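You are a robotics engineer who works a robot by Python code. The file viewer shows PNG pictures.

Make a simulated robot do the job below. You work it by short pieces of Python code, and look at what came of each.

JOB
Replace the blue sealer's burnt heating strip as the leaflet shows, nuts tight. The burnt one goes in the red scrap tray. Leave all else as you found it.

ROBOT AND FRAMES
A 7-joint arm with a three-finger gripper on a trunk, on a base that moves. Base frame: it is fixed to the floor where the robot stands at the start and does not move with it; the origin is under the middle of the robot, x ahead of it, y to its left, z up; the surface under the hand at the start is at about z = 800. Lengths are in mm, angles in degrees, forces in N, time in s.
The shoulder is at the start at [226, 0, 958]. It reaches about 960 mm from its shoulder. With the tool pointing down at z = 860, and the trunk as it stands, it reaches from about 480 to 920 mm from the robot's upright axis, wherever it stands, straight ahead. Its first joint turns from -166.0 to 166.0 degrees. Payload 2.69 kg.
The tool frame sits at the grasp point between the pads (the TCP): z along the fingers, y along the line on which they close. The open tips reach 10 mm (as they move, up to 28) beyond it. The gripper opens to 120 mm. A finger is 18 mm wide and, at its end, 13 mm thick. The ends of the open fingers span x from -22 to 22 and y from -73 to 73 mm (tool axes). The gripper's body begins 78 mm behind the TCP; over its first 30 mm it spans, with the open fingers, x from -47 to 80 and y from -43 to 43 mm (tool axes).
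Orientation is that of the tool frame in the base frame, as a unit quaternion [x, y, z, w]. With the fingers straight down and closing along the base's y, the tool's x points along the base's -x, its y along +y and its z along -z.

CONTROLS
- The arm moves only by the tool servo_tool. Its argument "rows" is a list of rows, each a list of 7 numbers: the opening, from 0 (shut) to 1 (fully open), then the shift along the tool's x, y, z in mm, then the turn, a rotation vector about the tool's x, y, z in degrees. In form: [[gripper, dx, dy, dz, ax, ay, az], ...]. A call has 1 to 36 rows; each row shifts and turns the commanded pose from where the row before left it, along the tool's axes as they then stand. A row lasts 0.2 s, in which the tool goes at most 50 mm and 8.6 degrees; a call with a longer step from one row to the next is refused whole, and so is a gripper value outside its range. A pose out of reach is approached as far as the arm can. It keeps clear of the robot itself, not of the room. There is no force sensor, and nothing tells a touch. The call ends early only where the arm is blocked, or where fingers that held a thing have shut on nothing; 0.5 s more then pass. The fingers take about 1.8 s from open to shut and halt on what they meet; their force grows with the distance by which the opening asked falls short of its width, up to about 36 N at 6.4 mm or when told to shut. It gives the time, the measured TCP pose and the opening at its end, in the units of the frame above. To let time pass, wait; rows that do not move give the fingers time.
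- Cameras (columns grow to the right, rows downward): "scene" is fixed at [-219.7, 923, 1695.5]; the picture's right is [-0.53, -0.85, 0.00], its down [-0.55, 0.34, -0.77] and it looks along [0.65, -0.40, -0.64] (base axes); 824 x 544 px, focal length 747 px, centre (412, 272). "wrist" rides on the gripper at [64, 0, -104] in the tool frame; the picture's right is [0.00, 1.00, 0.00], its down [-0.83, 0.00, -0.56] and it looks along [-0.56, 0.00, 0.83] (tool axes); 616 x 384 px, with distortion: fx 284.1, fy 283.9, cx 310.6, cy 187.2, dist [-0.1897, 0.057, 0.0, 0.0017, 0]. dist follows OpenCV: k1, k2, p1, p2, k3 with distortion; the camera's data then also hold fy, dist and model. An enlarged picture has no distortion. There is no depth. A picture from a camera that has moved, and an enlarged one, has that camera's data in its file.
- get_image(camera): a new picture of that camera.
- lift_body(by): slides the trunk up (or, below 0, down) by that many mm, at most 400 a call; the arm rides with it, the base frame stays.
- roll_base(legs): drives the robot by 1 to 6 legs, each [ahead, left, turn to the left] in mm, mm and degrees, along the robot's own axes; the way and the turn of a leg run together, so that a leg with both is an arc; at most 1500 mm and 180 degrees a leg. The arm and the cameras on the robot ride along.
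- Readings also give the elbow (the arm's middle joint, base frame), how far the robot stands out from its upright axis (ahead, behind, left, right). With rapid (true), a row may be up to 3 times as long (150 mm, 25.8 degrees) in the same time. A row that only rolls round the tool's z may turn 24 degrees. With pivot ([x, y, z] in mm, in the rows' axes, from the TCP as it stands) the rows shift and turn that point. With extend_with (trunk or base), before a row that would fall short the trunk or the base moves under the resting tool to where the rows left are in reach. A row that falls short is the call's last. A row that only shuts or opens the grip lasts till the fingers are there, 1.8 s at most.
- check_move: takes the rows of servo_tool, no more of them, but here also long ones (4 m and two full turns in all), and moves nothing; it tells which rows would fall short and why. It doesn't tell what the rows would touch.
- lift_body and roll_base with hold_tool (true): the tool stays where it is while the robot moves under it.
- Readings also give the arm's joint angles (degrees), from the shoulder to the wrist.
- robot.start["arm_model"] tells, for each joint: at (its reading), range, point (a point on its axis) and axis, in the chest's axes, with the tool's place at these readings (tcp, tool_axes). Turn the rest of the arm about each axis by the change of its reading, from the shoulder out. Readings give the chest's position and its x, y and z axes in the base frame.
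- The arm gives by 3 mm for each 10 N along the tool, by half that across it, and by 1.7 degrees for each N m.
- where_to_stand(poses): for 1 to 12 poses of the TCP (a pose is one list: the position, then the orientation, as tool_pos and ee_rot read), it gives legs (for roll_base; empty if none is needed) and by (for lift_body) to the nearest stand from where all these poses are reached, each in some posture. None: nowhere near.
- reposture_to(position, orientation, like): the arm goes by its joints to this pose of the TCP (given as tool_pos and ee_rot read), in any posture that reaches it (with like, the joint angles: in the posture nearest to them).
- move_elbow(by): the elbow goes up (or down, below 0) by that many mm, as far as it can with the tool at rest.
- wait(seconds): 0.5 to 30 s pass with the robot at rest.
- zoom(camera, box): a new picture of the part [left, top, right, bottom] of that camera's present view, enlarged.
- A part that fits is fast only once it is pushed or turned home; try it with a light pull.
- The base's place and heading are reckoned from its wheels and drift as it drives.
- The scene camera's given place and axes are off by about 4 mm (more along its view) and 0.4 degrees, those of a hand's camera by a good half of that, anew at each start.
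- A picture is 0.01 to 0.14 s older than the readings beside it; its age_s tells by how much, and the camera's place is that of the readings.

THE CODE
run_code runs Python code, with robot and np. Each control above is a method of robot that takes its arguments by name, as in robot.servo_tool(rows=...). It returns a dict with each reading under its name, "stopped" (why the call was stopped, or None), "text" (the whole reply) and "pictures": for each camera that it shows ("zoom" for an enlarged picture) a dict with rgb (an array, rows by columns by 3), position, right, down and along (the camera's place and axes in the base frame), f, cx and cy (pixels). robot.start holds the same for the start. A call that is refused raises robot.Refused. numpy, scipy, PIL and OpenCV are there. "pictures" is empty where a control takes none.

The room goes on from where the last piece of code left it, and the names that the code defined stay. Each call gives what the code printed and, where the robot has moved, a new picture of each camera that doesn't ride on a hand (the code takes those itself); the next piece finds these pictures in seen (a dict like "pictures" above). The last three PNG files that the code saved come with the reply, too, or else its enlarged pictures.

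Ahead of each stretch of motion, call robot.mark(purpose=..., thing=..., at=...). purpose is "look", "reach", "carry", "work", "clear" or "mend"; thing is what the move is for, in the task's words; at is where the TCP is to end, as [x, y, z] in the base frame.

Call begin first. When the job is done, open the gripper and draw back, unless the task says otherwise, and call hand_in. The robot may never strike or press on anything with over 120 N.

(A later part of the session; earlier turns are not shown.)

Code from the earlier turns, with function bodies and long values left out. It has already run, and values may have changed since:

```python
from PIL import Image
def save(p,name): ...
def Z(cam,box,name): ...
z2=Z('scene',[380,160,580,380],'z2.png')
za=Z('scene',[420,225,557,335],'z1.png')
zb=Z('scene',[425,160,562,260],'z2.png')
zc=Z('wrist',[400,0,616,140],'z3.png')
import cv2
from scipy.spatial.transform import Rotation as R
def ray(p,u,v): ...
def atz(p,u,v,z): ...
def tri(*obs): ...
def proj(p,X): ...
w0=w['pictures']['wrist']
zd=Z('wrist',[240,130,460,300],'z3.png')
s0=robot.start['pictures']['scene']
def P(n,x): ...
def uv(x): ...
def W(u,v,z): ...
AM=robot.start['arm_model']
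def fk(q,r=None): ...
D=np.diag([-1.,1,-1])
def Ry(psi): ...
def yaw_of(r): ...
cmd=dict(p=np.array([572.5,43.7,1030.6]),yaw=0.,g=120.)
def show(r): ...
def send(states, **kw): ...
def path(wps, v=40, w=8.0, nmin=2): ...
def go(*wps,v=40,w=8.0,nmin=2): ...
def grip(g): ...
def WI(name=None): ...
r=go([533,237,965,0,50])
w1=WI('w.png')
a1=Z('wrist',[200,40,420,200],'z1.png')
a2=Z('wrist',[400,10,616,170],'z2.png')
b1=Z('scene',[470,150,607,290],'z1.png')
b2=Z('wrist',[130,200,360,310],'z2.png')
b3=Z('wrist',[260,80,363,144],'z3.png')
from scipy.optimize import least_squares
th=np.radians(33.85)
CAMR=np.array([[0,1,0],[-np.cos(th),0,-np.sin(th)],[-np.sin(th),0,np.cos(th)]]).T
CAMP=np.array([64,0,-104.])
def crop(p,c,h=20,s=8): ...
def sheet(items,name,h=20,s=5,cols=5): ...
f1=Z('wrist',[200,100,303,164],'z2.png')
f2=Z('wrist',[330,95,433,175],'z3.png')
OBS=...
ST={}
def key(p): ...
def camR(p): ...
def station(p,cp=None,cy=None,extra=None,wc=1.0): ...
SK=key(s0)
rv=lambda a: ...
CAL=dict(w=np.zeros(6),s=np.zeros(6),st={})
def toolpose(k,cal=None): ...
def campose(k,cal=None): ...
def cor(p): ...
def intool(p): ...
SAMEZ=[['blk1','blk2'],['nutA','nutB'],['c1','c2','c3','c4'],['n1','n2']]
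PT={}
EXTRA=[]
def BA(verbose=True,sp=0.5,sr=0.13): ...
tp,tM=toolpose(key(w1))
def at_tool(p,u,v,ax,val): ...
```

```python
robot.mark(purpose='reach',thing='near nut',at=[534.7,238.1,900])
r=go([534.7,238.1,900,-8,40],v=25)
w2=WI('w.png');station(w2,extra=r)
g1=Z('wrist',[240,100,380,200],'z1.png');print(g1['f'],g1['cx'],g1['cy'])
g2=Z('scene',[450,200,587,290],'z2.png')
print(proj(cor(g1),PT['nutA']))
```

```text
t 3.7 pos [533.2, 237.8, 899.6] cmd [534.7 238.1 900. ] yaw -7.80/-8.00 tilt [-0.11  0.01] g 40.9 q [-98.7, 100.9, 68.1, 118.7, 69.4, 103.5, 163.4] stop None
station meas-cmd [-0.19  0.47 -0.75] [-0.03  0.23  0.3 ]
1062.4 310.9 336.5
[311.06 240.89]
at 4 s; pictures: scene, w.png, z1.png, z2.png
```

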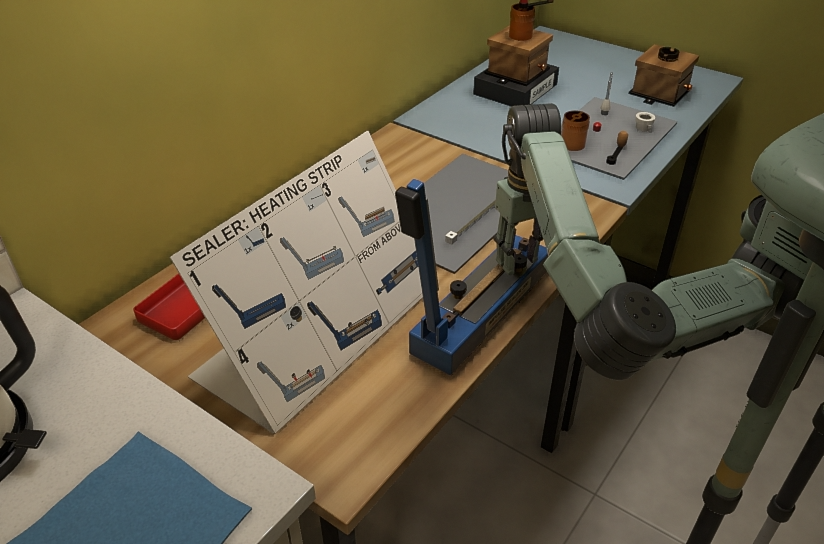

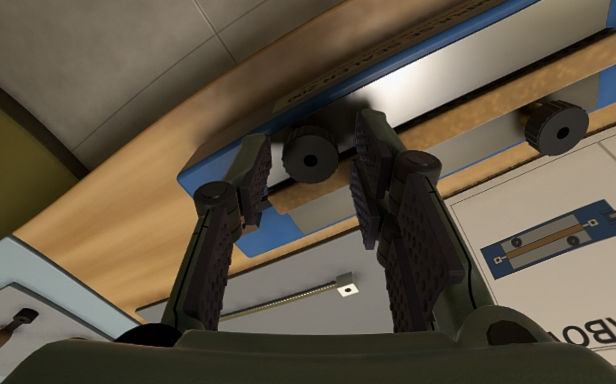

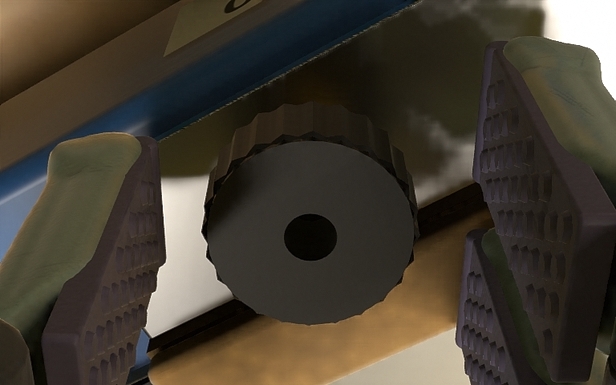

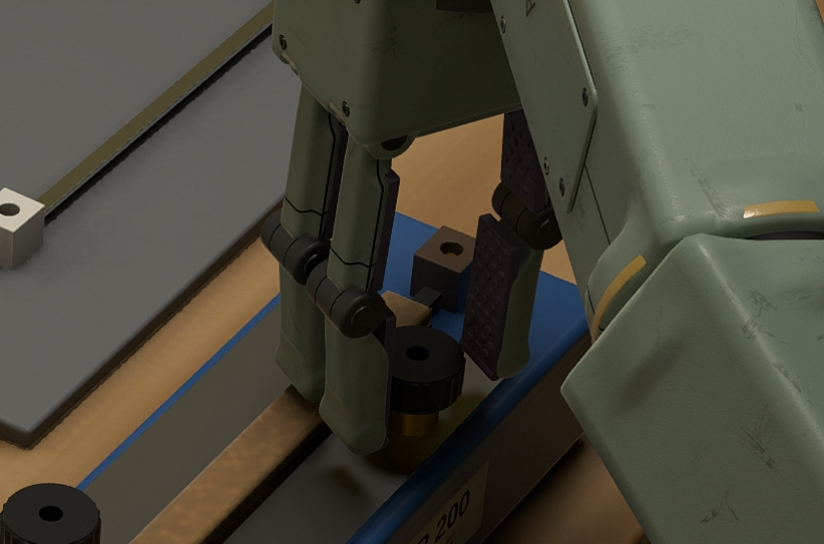

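```python
def ZW(X,wp,half=52,name=None):
    c=proj(cor(wp),X);hh=half*384/616
    c[0]=np.clip(c[0],half,616-half);c[1]=np.clip(c[1],hh,384-hh)
    p=robot.zoom(camera='wrist',box=[int(c[0]-half),int(c[1]-hh),int(c[0]+half),int(c[1]+hh)])['pictures']['zoom']
    if name: save(p,name)
    return p
def ZS(X,half=68,name=None):
    c=proj(cor(s0),X);hh=half*544/824
    p=robot.zoom(camera='scene',box=[int(c[0]-half),int(c[1]-hh),int(c[0]+half),int(c[1]+hh)])['pictures']['zoom']
    if name: save(p,name)
    return p
from scipy.ndimage import map_coordinates,gaussian_filter
def hole(p,X,rad=3.0,search=3.0):
    # find a horizontal round hole near X by its dark-to-bright rim; returns its centre pixel
    q=cor(p);g=np.log(gaussian_filter(p['rgb'].astype(float)[:,:,2],0.7)+8);a=np.linspace(0,2*np.pi,48,endpoint=False)
    c0=proj(q,X);ring=np.array([proj(q,X+np.array([np.cos(t),np.sin(t),0])*rad) for t in a])-c0
    sc=np.abs(ring).max()/rad;c=c0.copy()
    for span,step in ((search*sc,max(0.5,sc*0.12)),(max(1,sc*0.2),0.1)):
        o=np.arange(-span,span+1e-6,step);G=np.stack(np.meshgrid(o,o),-1).reshape(-1,2)+c;best=None
        for k in (0.92,0.96,1,1.04,1.08):
            S=lambda m:map_coordinates(g,[G[:,1,None]+ring[:,1]*m,G[:,0,None]+ring[:,0]*m],order=1)
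            s=np.clip(S(k*1.08)-S(k*0.92),-0.3,0.7).mean(1);i=s.argmax()
            if best is None or s[i]>best[0]: best=(s[i],G[i],k)
        c=best[1]
    return c,round(float(best[0]),2),best[2]
def observe(wp,names,search=3.0,add=True):
    new=[]
    for n in names:
        p=ZW(PT[n],wp);c,s,k=hole(p,PT[n],search=search);print(n,c,s,k,'shift',atz(cor(p),*c,PT[n][2])-PT[n]);new.append((n,p,tuple(c)))
    sheet(new,'z3.png',h=50,s=2)
    if add: OBS.extend(new)
    return new
observe(w2,['nutA','nutB','n2'])
BA()
tp,tM=toolpose(key(w2))
for o in [((g2,495,380),(g1,156,138)),((g2,462,347),(g1,165,262))]:
    x,e=tri(*[(cor(a),u,v) for a,u,v in o]); print(tM.T@(x-tp),e)
print('nut in tool',tM.T@(PT['nutA']-tp))
for c,y in [((156,138),-20.4),((165,262),-20.4),((486,44),20.4),((473,178),20.4),((467,233),20.4)]: print(at_tool(g1,*c,1,y),at_tool(g1,*c,2,24))
```

```text
nutA [311.13 189.98] 0.7 1.04 shift [-0.53 -0.01  0.  ]
nutB [327.58 191.48] 0.7 1.04 shift [-0.43  0.62  0.  ]
n2 [299.99 189.49] 0.68 1.08 shift [ 1.04 -0.19  0.  ]
cost 11.231338113308988 n 26
w [ 0.07  0.36 -0.08  0.05  0.32 -0.3 ] [1.39 1.41 1.47 0.15 0.13 0.14]
s [ 0.7   0.91 -0.49  0.2  -0.3  -0.2 ]
(np.float64(509.3), np.float64(44.4), np.float64(1134.9)) [-0.33  0.02 -0.01 -0.02  0.05  0.06]
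(np.float64(469.4), np.float64(237.7), np.float64(1068.7)) [-0.07  0.02  0.3   0.01 -0.    0.03]
(np.float64(471.5), np.float64(247.2), np.float64(1003.5)) [ 0.39 -0.05 -0.28 -0.01  0.09  0.03]
blk1 [578.32 189.49 873.53] [1.57 1.57 1.69] uv [-122.03    2.2   873.53]
blk2 [488.81 416.43 873.53] [1.55 1.53 1.69] uv [121.91   3.28 873.53]
c1 [535.95 198.95 860.43] [1.54 1.56 1.69] uv [-97.53 -33.63 860.43]
c2 [602.83 225.19 860.47] [1.61 1.58 1.7 ] uv [-97.97  38.21 860.47]
c3 [464.46 380.49 860.41] [1.53 1.5  1.69] uv [ 97.57 -32.67 860.41]
c4 [531.1  407.03 860.43] [1.58 1.6  1.7 ] uv [ 97.49  39.06 860.43]
n1 [803.06  24.57 825.69] [2.25 1.96 2.05] uv [-358.55  149.71  825.69]
n2 [717.3  252.88 825.69] [2.04 1.68 2.04] uv [-114.73  154.77  825.69]
nutA [534.07 238.68 884.77] [1.52 1.5  1.67] uv [-59.94 -20.64 884.77]
nutB [532.9  367.2  884.78] [1.53 1.49 1.67] uv [ 59.84  25.95 884.78]
[ 10.31 -19.8   23.78] [0.63, 0.63]
[ -8.49 -20.16  25.17] [0.79, 0.79]
nut in tool [ 0.48  0.52 14.56]
[  7.02 -20.4   30.42] [  9.74 -19.41  24.  ]
[-11.68 -20.4   29.51] [ -8.56 -19.54  24.  ]
[25.1  20.4  15.22] [22.24 21.87 24.  ]
[ 8.47 20.4  15.16] [ 4.35 21.89 24.  ]
[ 0.62 20.4  15.64] [-3.81 21.8  24.  ]
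at 4 s; pictures: z3.png
```

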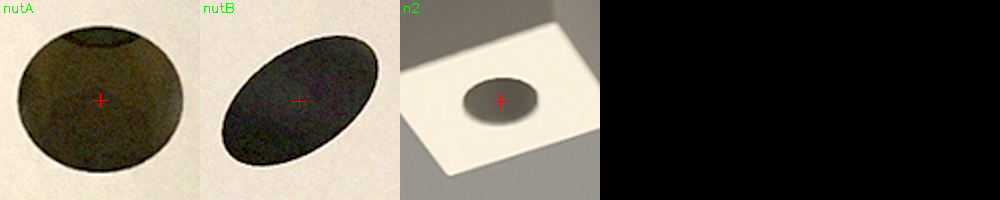

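```python
PADS=[(g1,(156,138),9,-20.45),(g1,(165,262),-9,-20.45),(g1,(486,44),22,20.45),(g1,(473,178),4,20.45),(g1,(467,233),-4,20.45)]
PADR=[camR(p).T@ray(p,*c)[1] for p,c,_,_ in PADS]
def padres(cal,pt):
    o=CAMP+cal['w'][:3];M=rv(cal['w'][3:])@CAMR;out=[]
    for d,(p,c,x,y),wy in zip(PADR,PADS,(0.35,0.35,0.43,0.43,0.43)):
        d=M@d;q=o+d*(24-o[2])/d[2];out+=[(q[0]-x)/1.5,(q[1]-y)/wy]
    return out
EXTRA[:]=[padres]
BA(False);print(CAL['w'],PT['nutA'],toolpose(key(w2))[0])
NA=np.array([534.5,237.5])
robot.mark(purpose='reach',thing='near nut',at=[*NA,898.5])
r=send([[*NA,898.5,-8,30],[*NA,898.5,-8,0]])
robot.mark(purpose='work',thing='near nut',at=[*NA,898.5])
r=go([*NA,898.5,17,0],w=8)
w3=WI('w.png');station(w3,extra=r)
observe(w3,['nutA','nutB'],add=False)
g2=Z('scene',[450,200,587,290],'z2.png')
```

```text
[-0.56 -0.73  0.66  0.08  0.33 -0.3 ] [534.66 237.49 883.83] [534.59 238.15 899.31]
t 4.6 pos [535.1, 236.1, 898.0] cmd [534.5 237.5 898.5] yaw -8.02/-8.00 tilt [-0.24 -0.1 ] g 25.2 q [-98.5, 100.9, 68.3, 118.7, 69.4, 103.4, 163.4] stop None
t 6.1 pos [535.2, 236.4, 898.0] cmd [534.5 237.5 898.5] yaw 16.80/17.00 tilt [ 0.02 -0.11] g 25.2 q [-100.2, 104.6, 70.1, 118.7, 67.3, 99.6, 140.1] stop None
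station meas-cmd [ 1.55  1.15 -1.38] [-0.03  0.07  0.09]
nutA [313.96 197.16] 0.53 1.08 shift [0.   0.42 0.  ]
nutB [296.11 188.76] 0.7 1.04 shift [-0.04 -0.11  0.  ]
at 6 s; pictures: scene, w.png, z3.png, z2.png
```

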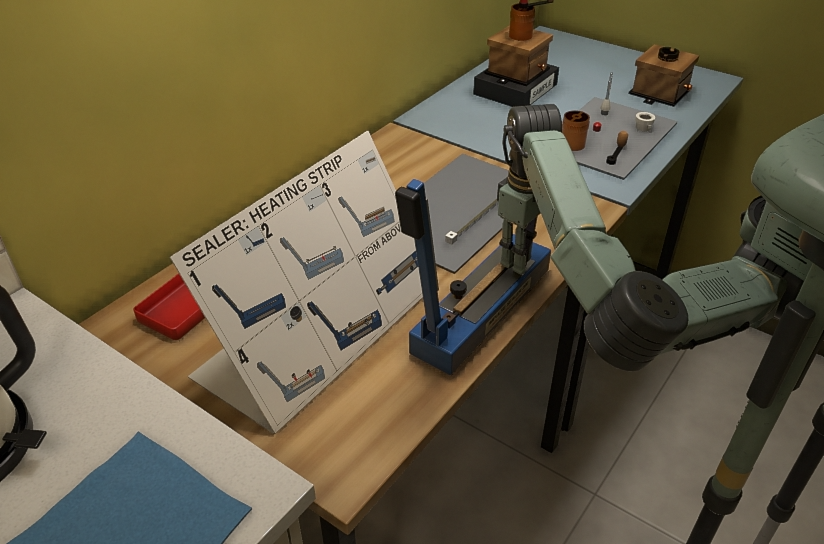

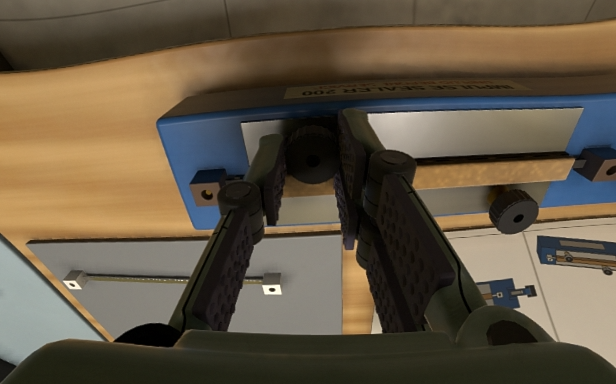

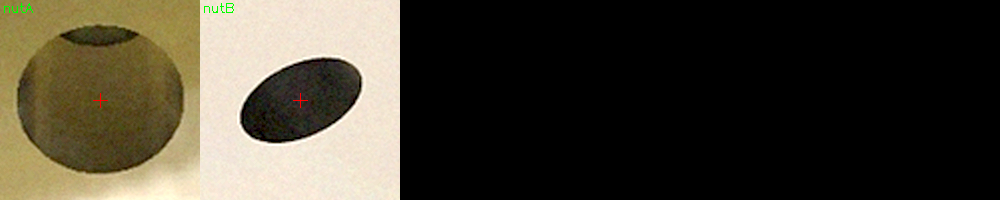

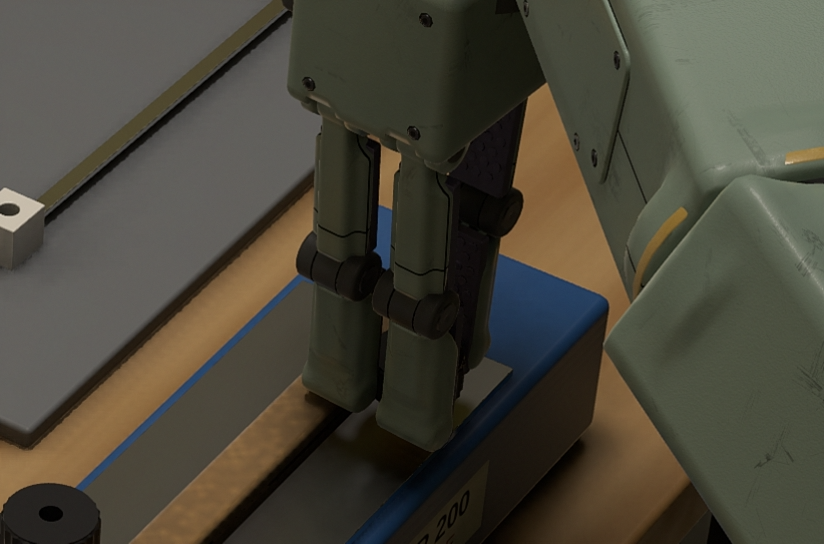

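```python
observe(w3,['blk1','nutB','n1','n2'])
def roll_states(yaw1,g=None,w=22):
    d=yaw1-cmd['yaw'];n=2;g=cmd['g'] if g is None else g
    while True:
        k=np.arange(n);sp=np.minimum(1,np.minimum((k+1)/2.5,(n-k)/2.5))
        if sp.sum()*w>=abs(d):break
        n+=1
    return [[*cmd['p'],cmd['yaw']+d*s,g] for s in np.cumsum(sp)/sp.sum()]
def roll(yaw1,g=None,w=22): return send(roll_states(yaw1,g,w))
robot.mark(purpose='work',thing='near nut',at=[*NA,898.5])
r=roll(322)
print(r['elbow'])
w4=WI('w.png');station(w4,extra=r)
g1=Z('wrist',[240,100,380,200],'z1.png')
g2=Z('scene',[450,200,587,290],'z2.png')
```

```text
blk1 [327.8  191.32] 0.65 1.08 shift [-0.33  0.31  0.  ]
nutB [296.11 188.66] 0.7 1.04 shift [-0.05 -0.12  0.  ]
n1 [297.3  196.64] 0.57 1.08 shift [ 0.74 -0.98  0.  ]
n2 [322.93 183.1 ] 0.68 1.08 shift [-0.19  0.64  0.  ]
t 9.6 pos [534.3, 236.3, 900.5] cmd [534.5 237.5 898.5] yaw -38.03/322.00 tilt [ 0.22 -0.07] g 25.2 q [-102.7, 111.4, 73.5, 118.9, 63.4, 93.0, -162.2] stop None
[186.4, 329.2, 1100.4]
station meas-cmd [ 0.72 -1.13  1.  ] [-0.13 -0.01  0.24]
at 10 s; pictures: scene, w.png, z1.png, z2.png
```

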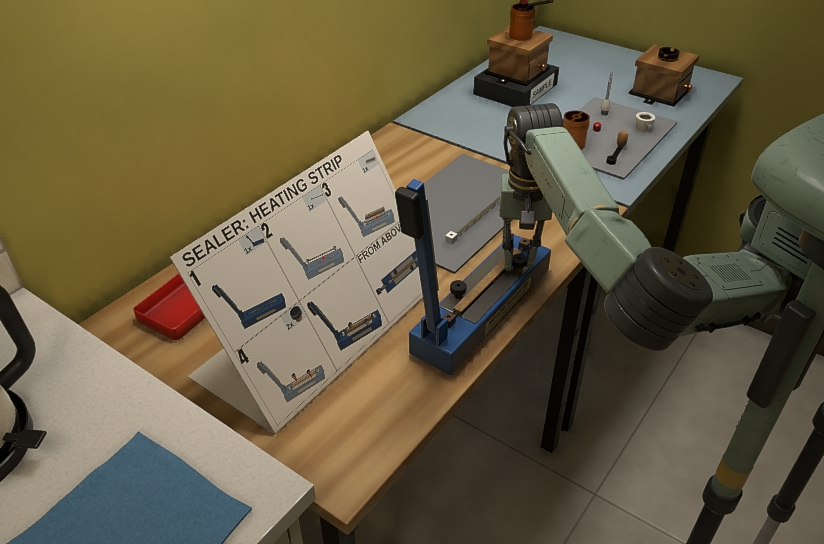

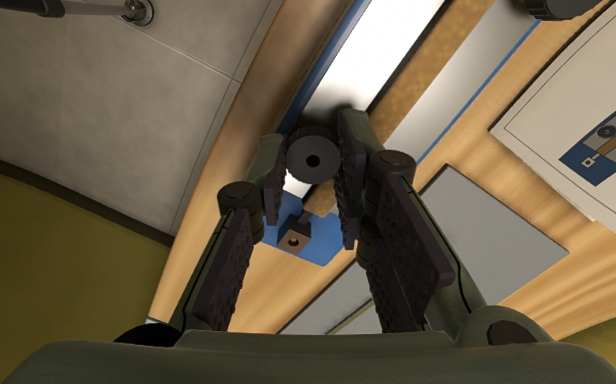

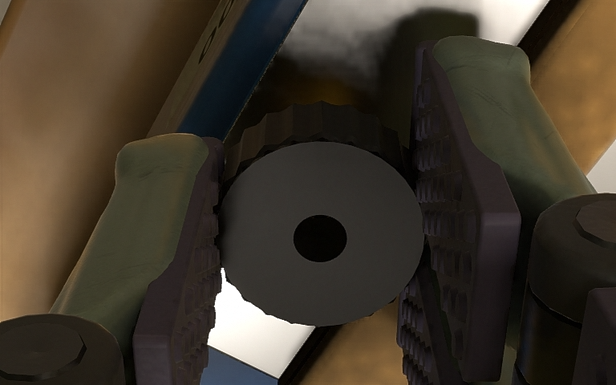

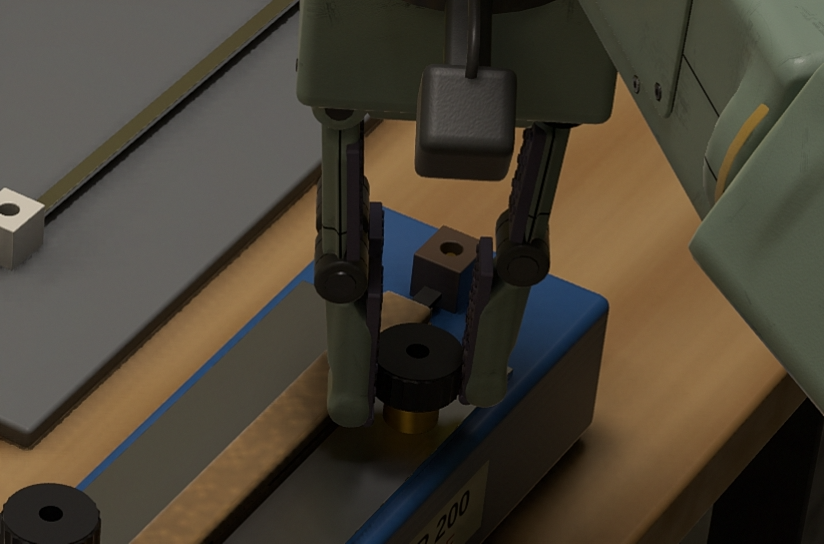

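```python
def rise(n,guess=0,name=None):
    p=ZS(PT[n],name=name);X=PT[n]+[0,0,guess];c,s,k=hole(p,X,search=4);q=cor(p)
    c0=proj(q,PT[n]);dz=proj(q,PT[n]+[0,0,1])-c0;e=c-c0;h=e@dz/(dz@dz)
    print(n,'rise %.2f'%h,'side %.2f mm'%((e[0]*dz[1]-e[1]*dz[0])/np.linalg.norm(dz)/3.4),s,k);return h
rise('nutB');rise('nutA',1)
robot.mark(purpose='work',thing='near nut',at=[*NA,902])
r=send([[*NA,900.5,322,0],[*NA,902,322,0]])
rise('nutA',2,'z2.png');rise('nutB');rise('blk1')
```

```text
nutB rise 0.15 side 0.01 mm 0.7 1.04
nutA rise 0.98 side -0.06 mm 0.58 1.08
t 10.0 pos [534.3, 236.4, 900.5] cmd [534.5 237.5 902. ] yaw -37.81/322.00 tilt [ 0.07 -0.15] g 25.2 q [-102.8, 111.4, 73.4, 119.0, 63.3, 93.0, -162.1] stop None
nutA rise 0.99 side -0.05 mm 0.58 1.08
nutB rise 0.15 side 0.13 mm 0.7 1.04
blk1 rise 0.03 side -0.14 mm 0.62 1.08
at 10 s; pictures: scene, z2.png
```

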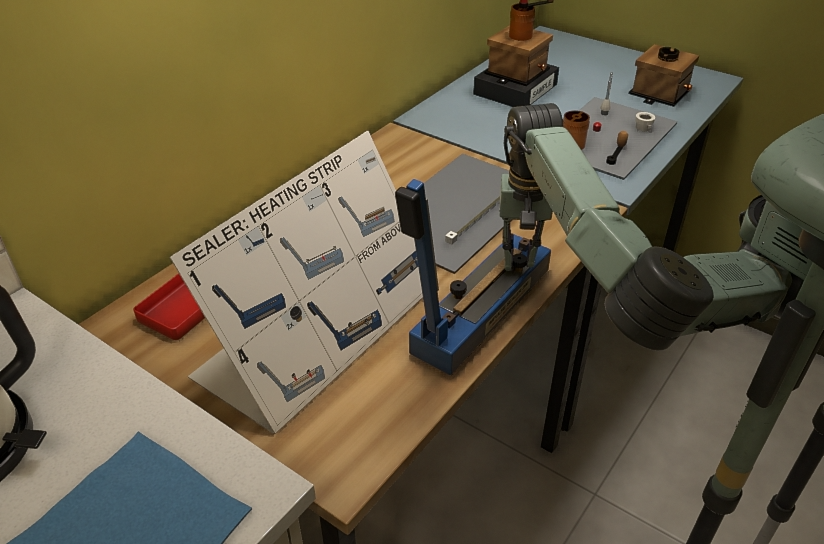

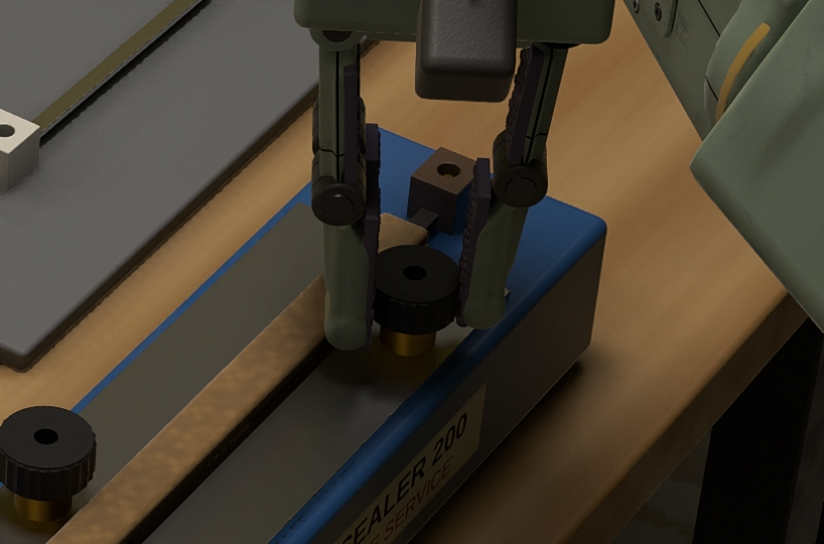

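```python
def unscrew_stroke(N,z,y0,y1,thing):
    robot.mark(purpose='work',thing=thing,at=[*N,z+3])
    send([[*N,z,cmd['yaw'],30],[*N,z,cmd['yaw'],38]])
    st=roll_states(y0,38);st.append([*N,z,y0,0]);r=send(st)
    if r['stopped'] or not 23<r['grip_width']<27: return r
    p=cmd['p'].copy();cmd['p']=np.array([*N,z+3]);st=[[*N,z+3,y0,0]]+roll_states(y1,0);cmd['p']=p
    return send(st)
r=unscrew_stroke(NA,899.5,-8,324,'near nut')
rise('nutA',2,'z2.png');rise('nutB');rise('blk1')
```

```text
t 10.7 pos [534.4, 238.7, 899.2] cmd [534.5 237.5 899.5] yaw -37.81/322.00 tilt [ 0.07 -0.15] g 37.8 q [-102.6, 111.4, 73.7, 118.6, 63.4, 93.0, -162.0] stop None
t 15.4 pos [533.8, 236.7, 898.4] cmd [534.5 237.5 899.5] yaw -8.26/-8.00 tilt [0. 0.] g 24.6 q [-99.7, 103.0, 69.2, 119.0, 68.2, 101.1, 164.6] stop None
t 19.4 pos [534.3, 236.4, 900.1] cmd [534.5 237.5 902.5] yaw -36.00/324.00 tilt [ 0.18 -0.18] g 24.6 q [-102.7, 111.1, 73.2, 118.8, 63.3, 93.4, -164.2] stop None
nutA rise 1.90 side -0.03 mm 0.58 1.08
nutB rise 0.15 side -0.02 mm 0.7 1.04
blk1 rise 0.07 side -0.13 mm 0.62 1.08
at 19 s; pictures: scene, z2.png
```

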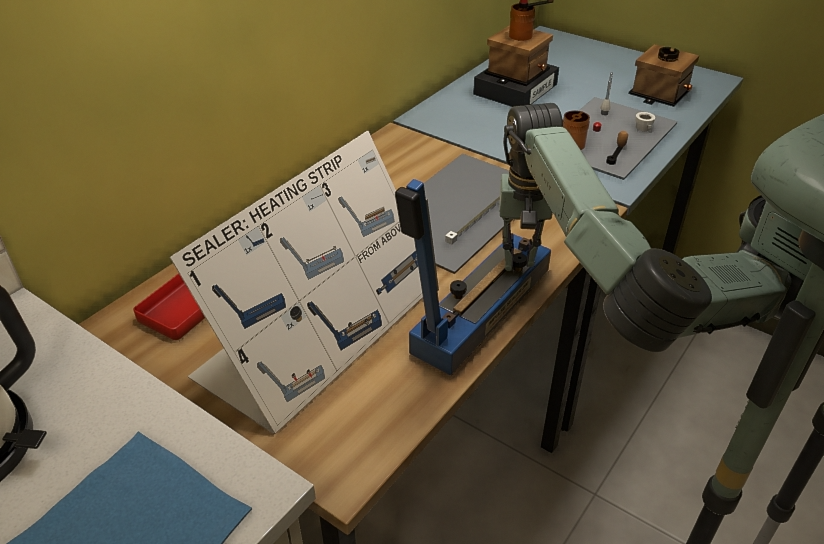

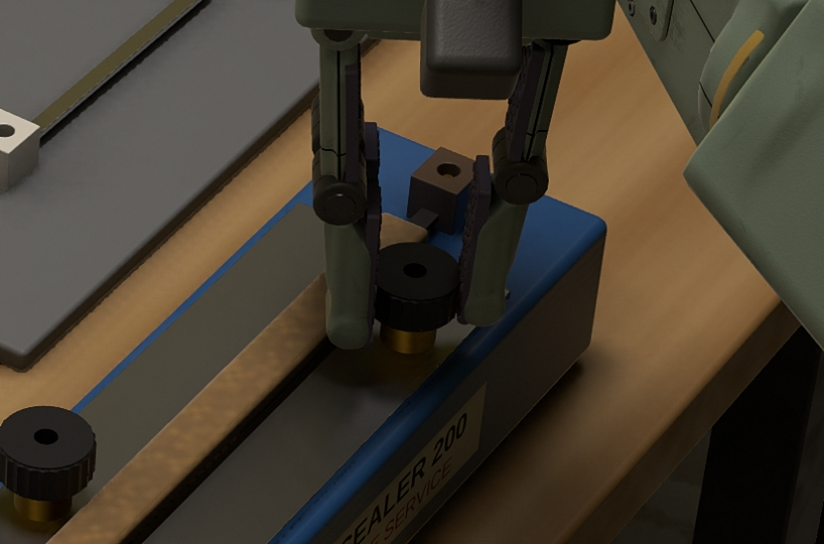

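```python
r=unscrew_stroke(NA,900.5,-8,324,'near nut')
rise('nutA',3.5,'z2.png');rise('nutB');rise('blk1')
```

```text
t 20.0 pos [534.4, 237.3, 900.3] cmd [534.5 237.5 900.5] yaw -35.86/324.00 tilt [ 0.18 -0.18] g 38.0 q [-102.6, 111.2, 73.3, 118.5, 63.3, 93.4, -164.1] stop None
t 24.7 pos [534.6, 237.9, 900.8] cmd [534.5 237.5 900.5] yaw -8.03/-8.00 tilt [ 0.2  -0.47] g 25.2 q [-99.3, 102.2, 68.7, 118.5, 68.3, 101.9, 164.1] stop None
t 28.7 pos [535.1, 235.3, 901.5] cmd [534.5 237.5 903.5] yaw -36.11/324.00 tilt [ 0.26 -0.32] g 25.2 q [-102.5, 110.7, 72.9, 118.7, 63.5, 93.8, -164.3] stop None
nutA rise 2.82 side -0.02 mm 0.58 1.08
nutB rise 0.15 side 0.10 mm 0.7 1.04
blk1 rise 0.06 side -0.10 mm 0.62 1.08
at 29 s; pictures: scene, z2.png
```

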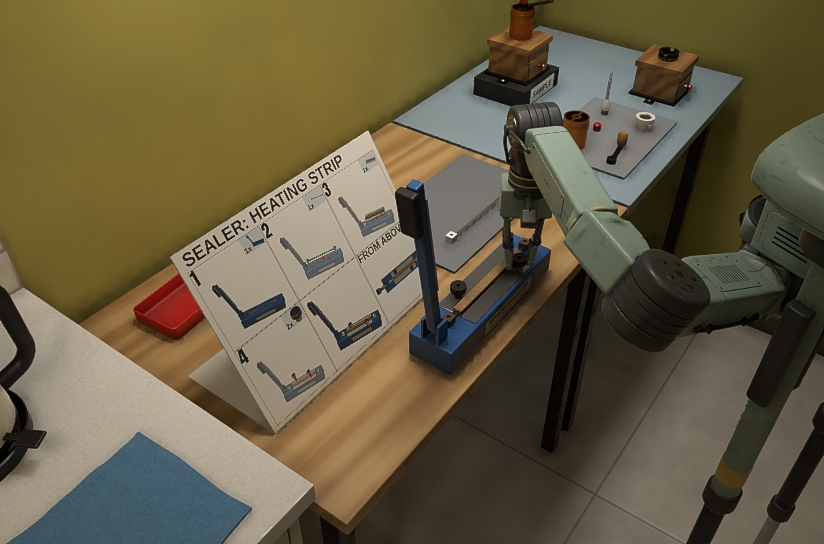

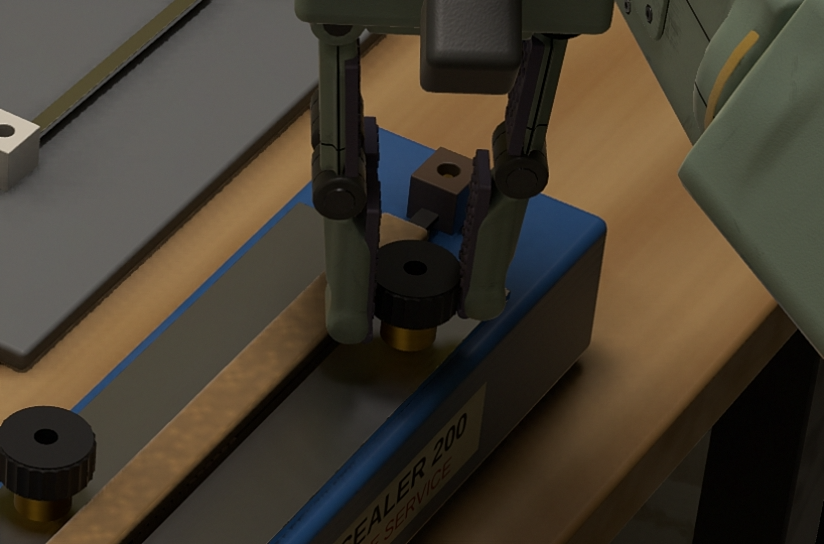

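```python
h=2.82
for i in range(3):
    r=unscrew_stroke(NA,898.5+h,-8,324,'near nut')
    h1=rise('nutA',h+1.5,'z2.png');e=rise('blk1')
    d=h1-h;h=h1
    if r['stopped'] or abs(d-0.92)>0.3 or abs(e)>1: break
```

```text
t 29.3 pos [534.2, 239.1, 900.5] cmd [534.5 237.5 901.3] yaw -36.00/324.00 tilt [-0.25 -0.04] g 38.0 q [-102.3, 110.9, 73.3, 118.5, 63.6, 94.0, -164.3] stop None
t 34.0 pos [535.0, 236.1, 900.8] cmd [534.5 237.5 901.3] yaw -7.91/-8.00 tilt [-0.02 -0.34] g 24.7 q [-99.1, 101.8, 68.4, 118.6, 68.5, 102.5, 163.8] stop None
t 38.1 pos [533.7, 237.5, 901.8] cmd [534.5 237.5 904.3] yaw -36.11/324.00 tilt [-0.14 -0.07] g 24.7 q [-102.6, 111.9, 73.3, 118.4, 62.7, 93.4, -163.8] stop None
nutA rise 3.80 side -0.04 mm 0.58 1.08
blk1 rise 0.06 side -0.07 mm 0.62 1.08
t 38.8 pos [534.5, 237.5, 903.2] cmd [534.5 237.5 902.3] yaw -36.11/324.00 tilt [-0.07  0.14] g 37.6 q [-102.5, 111.9, 73.4, 118.4, 62.9, 93.3, -163.8] stop None
t 43.5 pos [535.2, 237.4, 900.5] cmd [534.5 237.5 902.3] yaw -8.15/-8.00 tilt [-0.02 -0.23] g 24.7 q [-99.2, 102.3, 68.7, 118.6, 68.4, 102.1, 164.1] stop None
t 47.5 pos [535.3, 237.7, 904.9] cmd [534.5 237.5 905.3] yaw -36.00/324.00 tilt [-0.04 -0.11] g 24.7 q [-102.4, 111.5, 72.8, 118.1, 62.8, 94.0, -164.0] stop None
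nutA rise 7.51 side 0.66 mm 0.56 1.08
blk1 rise 0.06 side -0.10 mm 0.62 1.08
at 47 s; pictures: scene, z2.png
```

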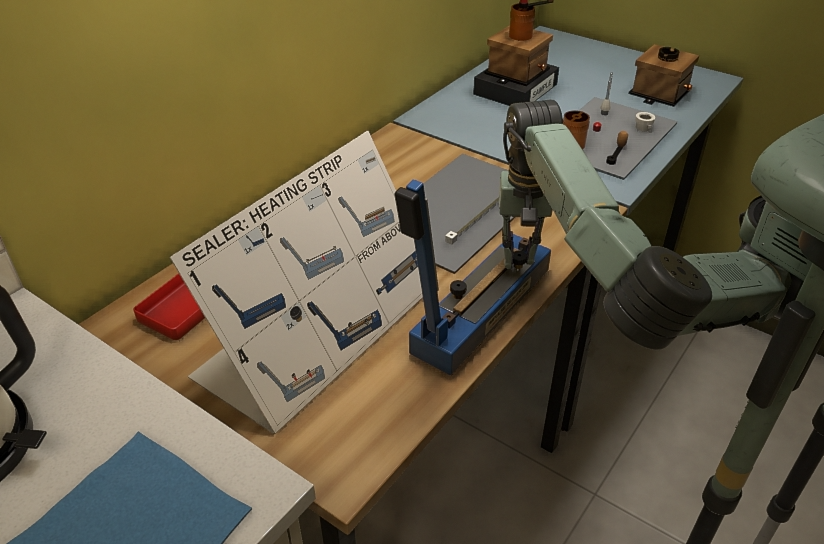

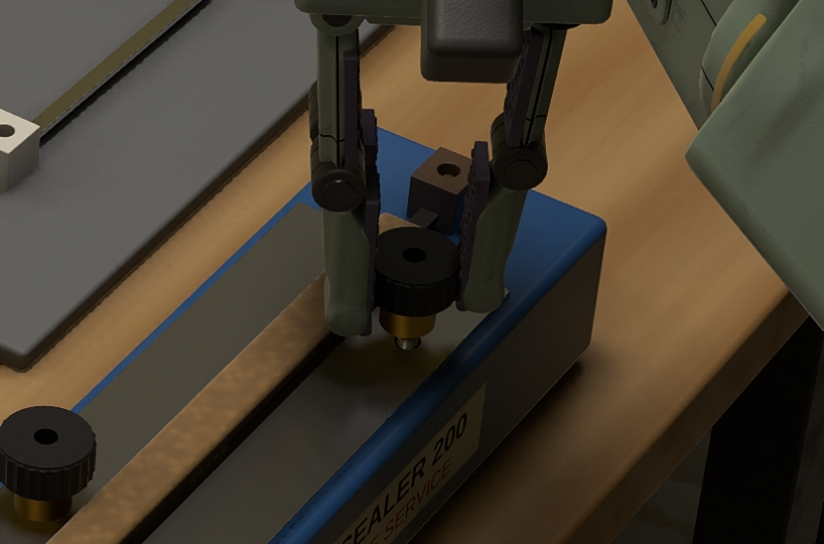

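```python
w5=WI('w.png');station(w5,extra=r)
observe(w5,['blk1'])
BA()
m=ZW(W(-43,100,806),w5,name='z1.png');m2=ZS(W(-43,100,806),name='z2.png')
gA=Z('wrist',[240,100,380,200],'z3.png')
```

```text
station meas-cmd [ 1.29  1.66 -0.86] [-0.06  0.22  0.33]
blk1 [317.29 191.96] 0.58 1.08 shift [0.35 0.08 0.  ]
cost 16.98682266094149 n 46
w [-0.58 -1.    0.62 -0.    0.34 -0.35] [0.6  0.32 0.81 0.11 0.12 0.12]
s [ 1.21  2.15 -1.66  0.13 -0.3  -0.24]
(np.float64(509.3), np.float64(44.4), np.float64(1134.9)) [-0.29 -0.04 -0.05 -0.04  0.04  0.03]
(np.float64(469.4), np.float64(237.7), np.float64(1068.7)) [-0.04  0.09  0.28  0.04  0.02  0.04]
(np.float64(471.5), np.float64(247.2), np.float64(1003.5)) [ 0.59  0.19 -0.44  0.04  0.06  0.07]
(np.float64(475.0), np.float64(219.9), np.float64(1001.2)) [-0.01 -0.18  0.36 -0.01  0.    0.02]
(np.float64(484.2), np.float64(276.6), np.float64(1008.6)) [-0.27 -0.09 -0.13  0.    0.02 -0.02]
blk1 [578.9  188.4  872.64] [0.61 0.36 0.95] uv [-123.26    2.33  872.64]
blk2 [489.24 415.78 872.65] [0.72 0.67 0.96] uv [121.15   3.44 872.65]
c1 [536.57 197.93 859.53] [0.6  0.38 0.98] uv [-98.71 -33.43 859.53]
c2 [603.47 224.22 859.58] [0.67 0.41 0.99] uv [-99.11  38.44 859.58]
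c3 [464.88 379.74 859.52] [0.69 0.61 0.98] uv [ 96.72 -32.56 859.52]
c4 [531.61 406.39 859.53] [0.75 0.74 1.  ] uv [ 96.71  39.3  859.53]
n1 [803.1   23.53 825.6 ] [1.24 0.9  1.18] uv [-359.54  149.36  825.6 ]
n2 [717.01 252.27 825.59] [0.94 0.54 1.18] uv [-115.19  154.28  825.59]
nutA [534.71 237.67 883.92] [0.58 0.33 0.97] uv [-61.11 -20.42 883.92]
nutB [533.47 366.42 883.91] [0.65 0.56 0.96] uv [ 58.9   26.2  883.91]
at 47 s; pictures: z1.png, z2.png, z3.png
```

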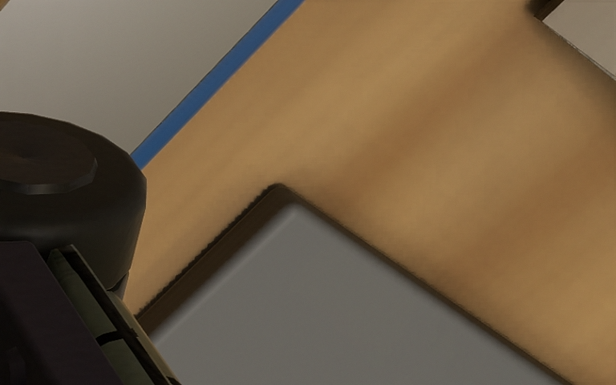

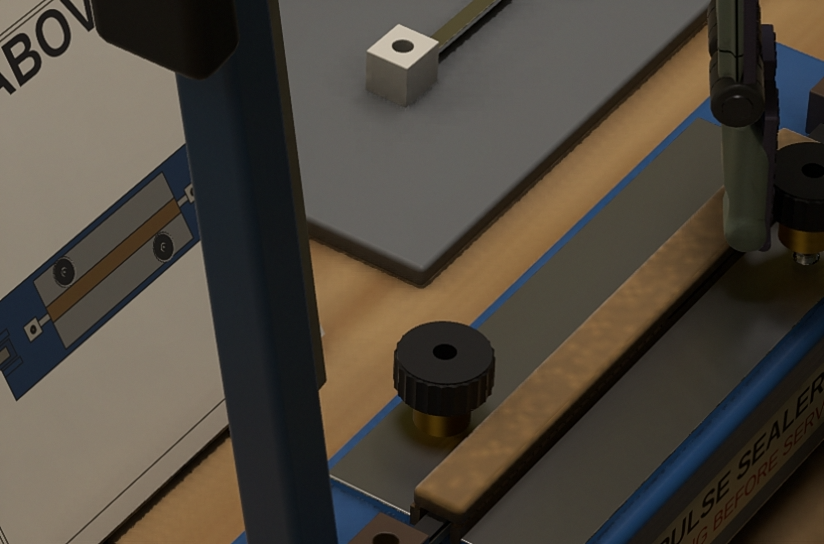

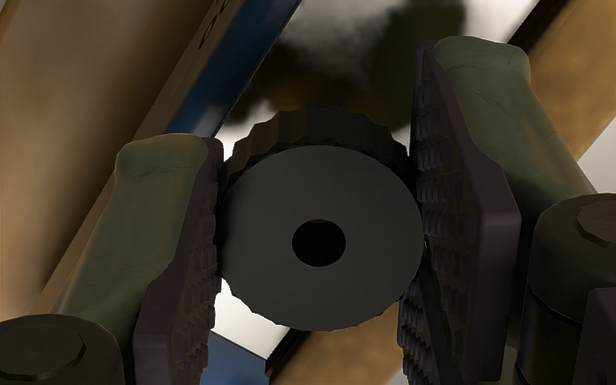

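```python
print(tri((cor(m),297,203),(cor(m2),422,272)),tri((cor(m),281,187),(cor(m2),422,285)))
def vert(p,top,bot,z):
    q=cor(p);X=atz(q,*top,z);c0=proj(q,X);d=proj(q,X-[0,0,10])-c0;return 10*(np.array(bot)-c0)@d/(d@d)
print(vert(m2,(406,66),(405,106),825.6), vert(zb,(186,428),(186,461),825.6),vert(za,(599,98),(595,132),872.6))
sheet([('a',m2,(405,75)),('b',zb,(184,425)),('c',za,(593,100)),('d',za,(250,440))],'z1.png',h=50,s=5,cols=2)
C0=(PT['blk1']+PT['blk2'])/2*[1,1,0];U=(PT['blk2']-PT['blk1'])*[1,1,0];print(np.linalg.norm(U));U/=np.linalg.norm(U);V=np.array([U[1],-U[0],0]);print(C0,U,np.degrees(np.arctan2(U[1],U[0])))
for n in PT: print(n,uv(PT[n]))
```

```text
(array([637.84, 299.13, 808.79]), [0.39, 0.39]) (array([637.92, 298.82, 803.32]), [0.31, 0.31])
15.974213066662085 14.622713146499175 15.631444601711072
244.42335932712788
[534.07 302.09   0.  ] [-0.37  0.93  0.  ] 111.51844865764436
blk1 [-122.21   -0.    872.64]
blk2 [122.21  -0.   872.65]
c1 [-97.82 -35.88 859.53]
c2 [-97.9   36.   859.58]
c3 [ 97.62 -35.89 859.52]
c4 [ 97.93  35.97 859.53]
n1 [-357.83  148.1   825.6 ]
n2 [-113.45  151.91  825.59]
nutA [-60.16 -23.04 883.92]
nutB [ 60.06  23.04 883.91]
at 47 s; pictures: z1.png
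```

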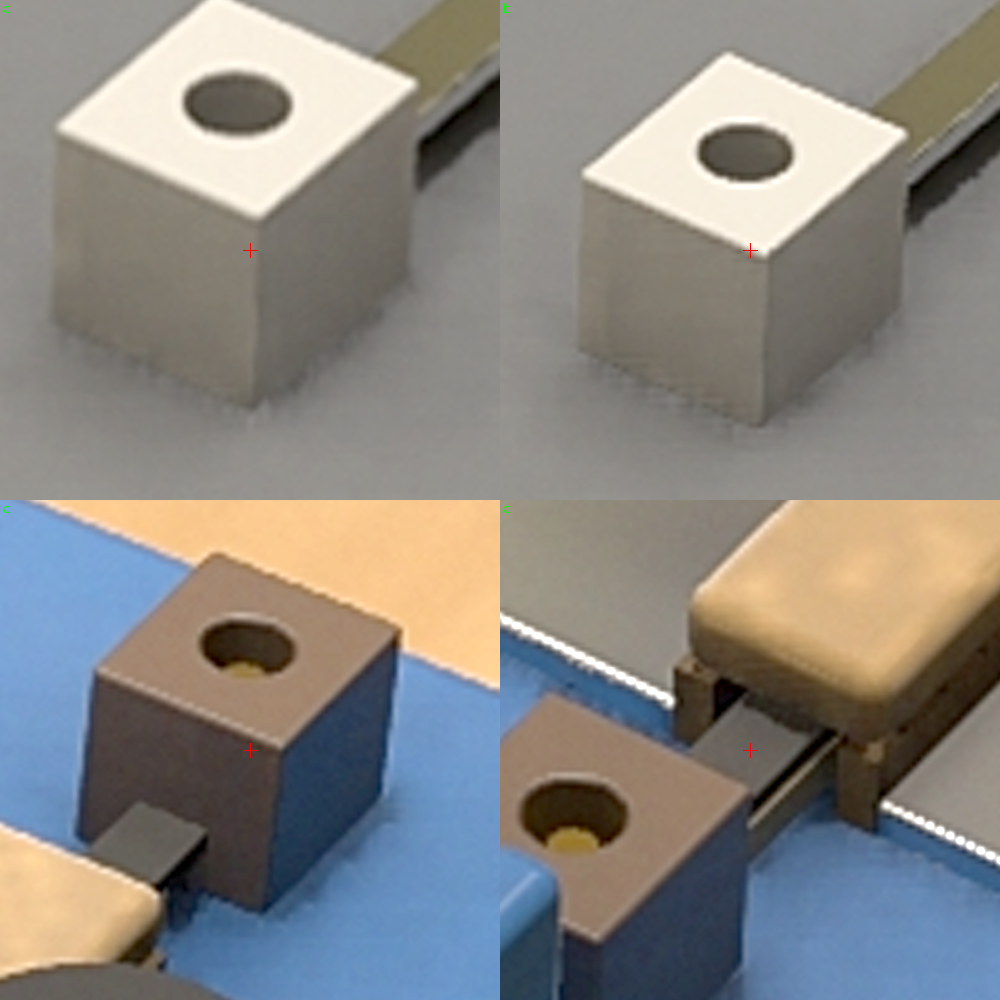

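```python
PA=W(-215,212,848.3)
robot.mark(purpose='carry',thing='near nut',at=list(PA))
mid=NA+(PA[:2]-NA)*0.4
r=go([*NA,926,324,0],[*mid,935,265,0],[*PA[:2],872,190,0],[*PA,180,0],v=20,w=8.4)
w6=WI('w.png');station(w6,extra=r)
ZS(PA-[0,0,20],name='z2.png');gA2=Z('wrist',[240,100,380,200],'z3.png')
```

```text
t 52.2 pos [811.2, 179.0, 847.7] cmd [810.2 179.8 848.3] yaw -180.00/180.00 tilt [0.11 0.  ] g 24.7 q [-53.6, 100.1, 84.2, 71.9, 82.3, 98.5, -19.3] stop None
station meas-cmd [ 1.45  0.58 -2.09] [-0.   -0.17  0.33]
at 52 s; pictures: scene, w.png, z2.png, z3.png
```

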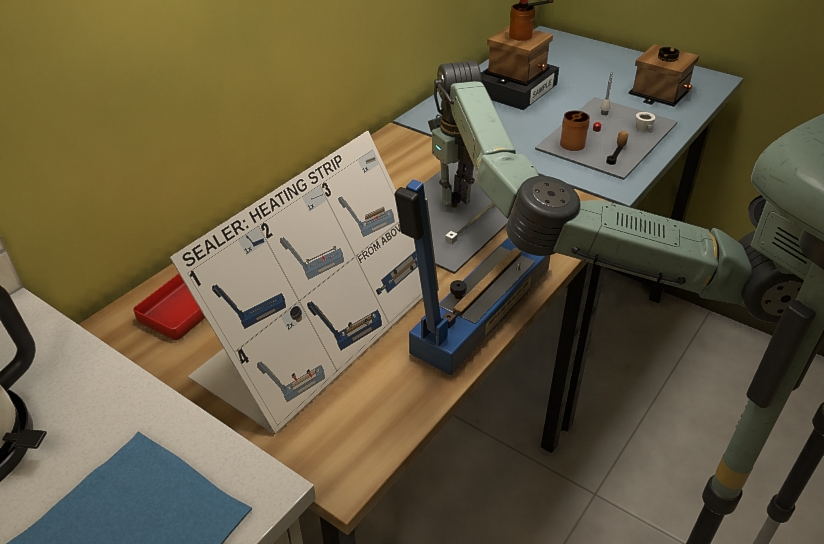

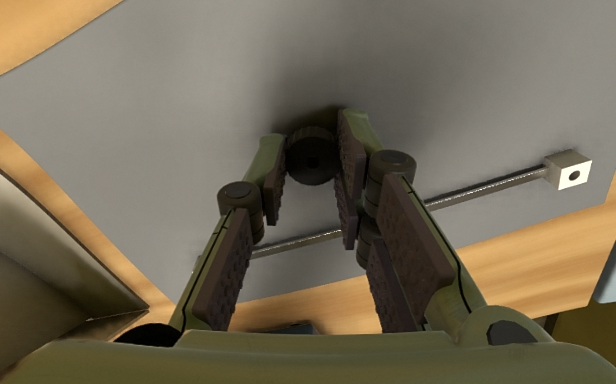

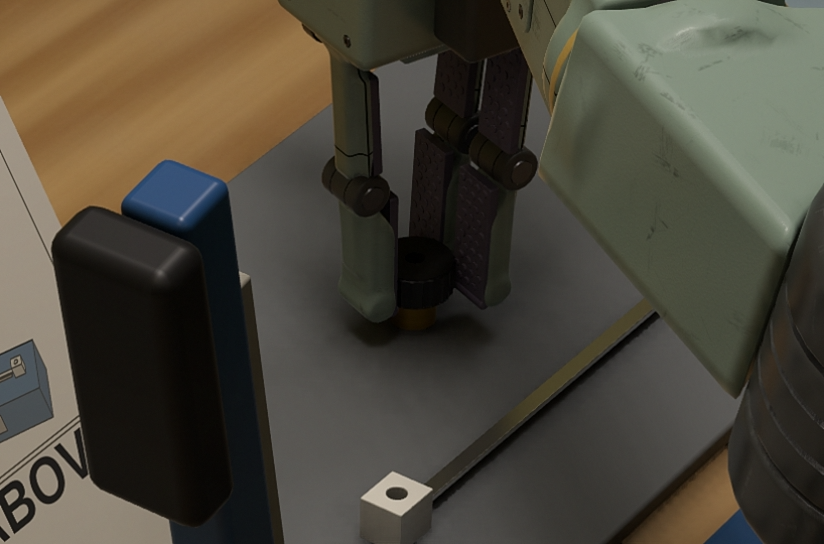

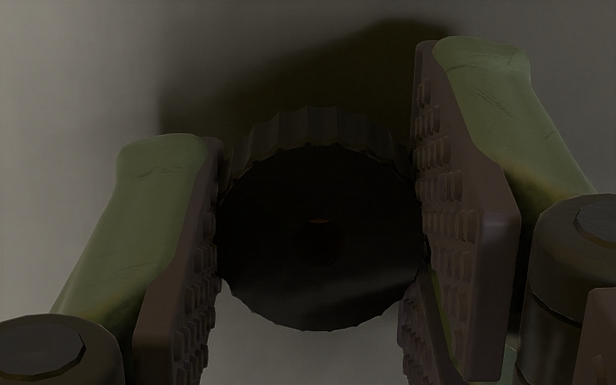

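```python
observe(w6,['n1']);BA(False);print(uv(PT['n1']),uv(PT['n2']),CAL['w'],CAL['st'][key(w6)])
def atv(p,u,v,vv):
    o,d=ray(cor(p),u,v);return o+d*(vv-(o-C0)@V)/(d@V)
print('lever top',uv(atv(z2,253,57,0)),'pad top',uv(atv(z2,283,95,-7)),'pad bottom',uv(atv(z2,310,322,-7)),'grip',uv(atv(z2,205,75,17)),uv(atv(z2,310,425,-10)))
def ik(p,yaw,q0,ez=None,chest=np.array([125.5,0,957.7]),hd=0):
    A=rv([0,0,hd])
    def f(q):
        pts,T=fk(q);pts=pts@A.T+chest
        e=[*(pts[-1]-p),*(R.from_matrix(A@T@Ry(yaw).T).as_rotvec(degrees=True)*3),*((q-q0)*0.003)]
        if ez is not None:e.append((pts[3][2]-ez)*0.05)
        return e
    lo,hi=np.array(AM['range']).T;lo=lo.copy();hi=hi.copy();lo[6]=-400;hi[6]=400
    s=least_squares(f,np.clip(q0,lo+.1,hi-.1),bounds=(lo,hi));return s.x,fk(s.x)[0]@A.T+chest
for ez in (1020,1060,1100):
    q,pts=ik([533.5,366.4,898.5],0,np.array([-99,102,68,118,68,102,160.]),ez);print(q,uv(pts[3]),uv(pts[5]))
```

```text
n1 [375.59 208.66] 0.66 1.08 shift [-1.89  0.06  0.  ]
[-356.96  147.26  826.21] [-113.16  151.18  826.19] [-0.29 -1.03  0.43 -0.02  0.34 -0.35] [ 0.16 -0.06 -0.02  0.   -0.    0.03]
lever top [ 210.12   -0.   1172.27] pad top [ 192.98   -7.   1142.14] pad bottom [162.22  -7.   961.07] grip [ 228.63   17.   1164.59] [163.87 -10.   877.74]
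[-101.01   98.07   70.44  101.53   77.67  107.25  176.21] [ 174.91 -300.5  1020.01] [  60.06   23.06 1133.9 ]
[-103.18  105.14   76.04  101.54   72.1   100.13  178.19] [ 168.81 -313.93 1059.99] [  60.06   23.05 1133.9 ]
[-104.71  112.45   81.65  101.54   66.32   93.16  180.85] [ 156.41 -323.96 1099.97] [  60.06   23.05 1133.9 ]
at 52 s; pictures: z3.png
```

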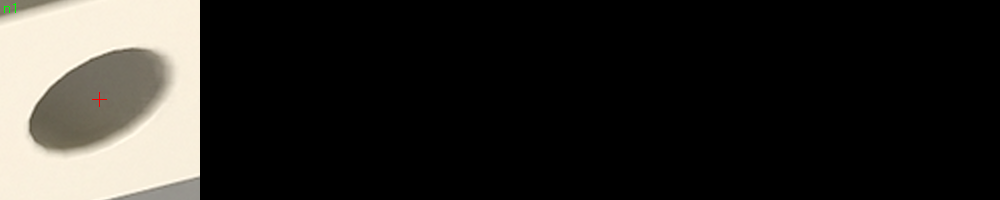

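```python
NB=PT['nutB'][:2]+(NA-PT['nutA'][:2]);print(NB)
robot.mark(purpose='clear',thing='near nut',at=list(PA))
grip(40)
robot.mark(purpose='reach',thing='far nut',at=[*NB,898.5])
mid=PA[:2]+(NB-PA[:2])*0.55
r=go([*PA[:2],870,170,40],[*mid,935,95,40],[*NB,922,22,40],[*NB,898.5,12,40],v=22,w=8.4)
w7=WI('w.png');station(w7,extra=r)
ZS(PT['nutB'],name='z2.png')
observe(w7,['nutB','blk2'])
BA(False);tp,tM=toolpose(key(w7));print('nut in tool',tM.T@(PT['nutB']-tp))
```

```text
[533.31 366.07]
t 52.9 pos [811.2, 179.0, 847.7] cmd [810.2 179.8 848.3] yaw -180.00/180.00 tilt [0.11 0.  ] g 40.3 q [-53.6, 100.0, 84.2, 71.9, 82.3, 98.5, -19.3] stop None
t 58.0 pos [534.0, 363.9, 898.7] cmd [533.3 366.1 898.5] yaw 11.82/12.00 tilt [ 0.13 -0.1 ] g 40.3 q [-101.9, 100.7, 72.6, 101.7, 75.4, 104.4, 164.9] stop None
station meas-cmd [ 1.59 -1.96 -0.46] [-0.12 -0.07  0.11]
nutB [303.88 184.71] 0.32 1.08 shift [-0.95 -0.84  0.  ]
blk2 [287.68 195.14] 0.69 1.08 shift [-0.91 -1.02  0.  ]
nut in tool [ 1.5   1.15 14.28]
at 58 s; pictures: scene, w.png, z2.png, z3.png
```

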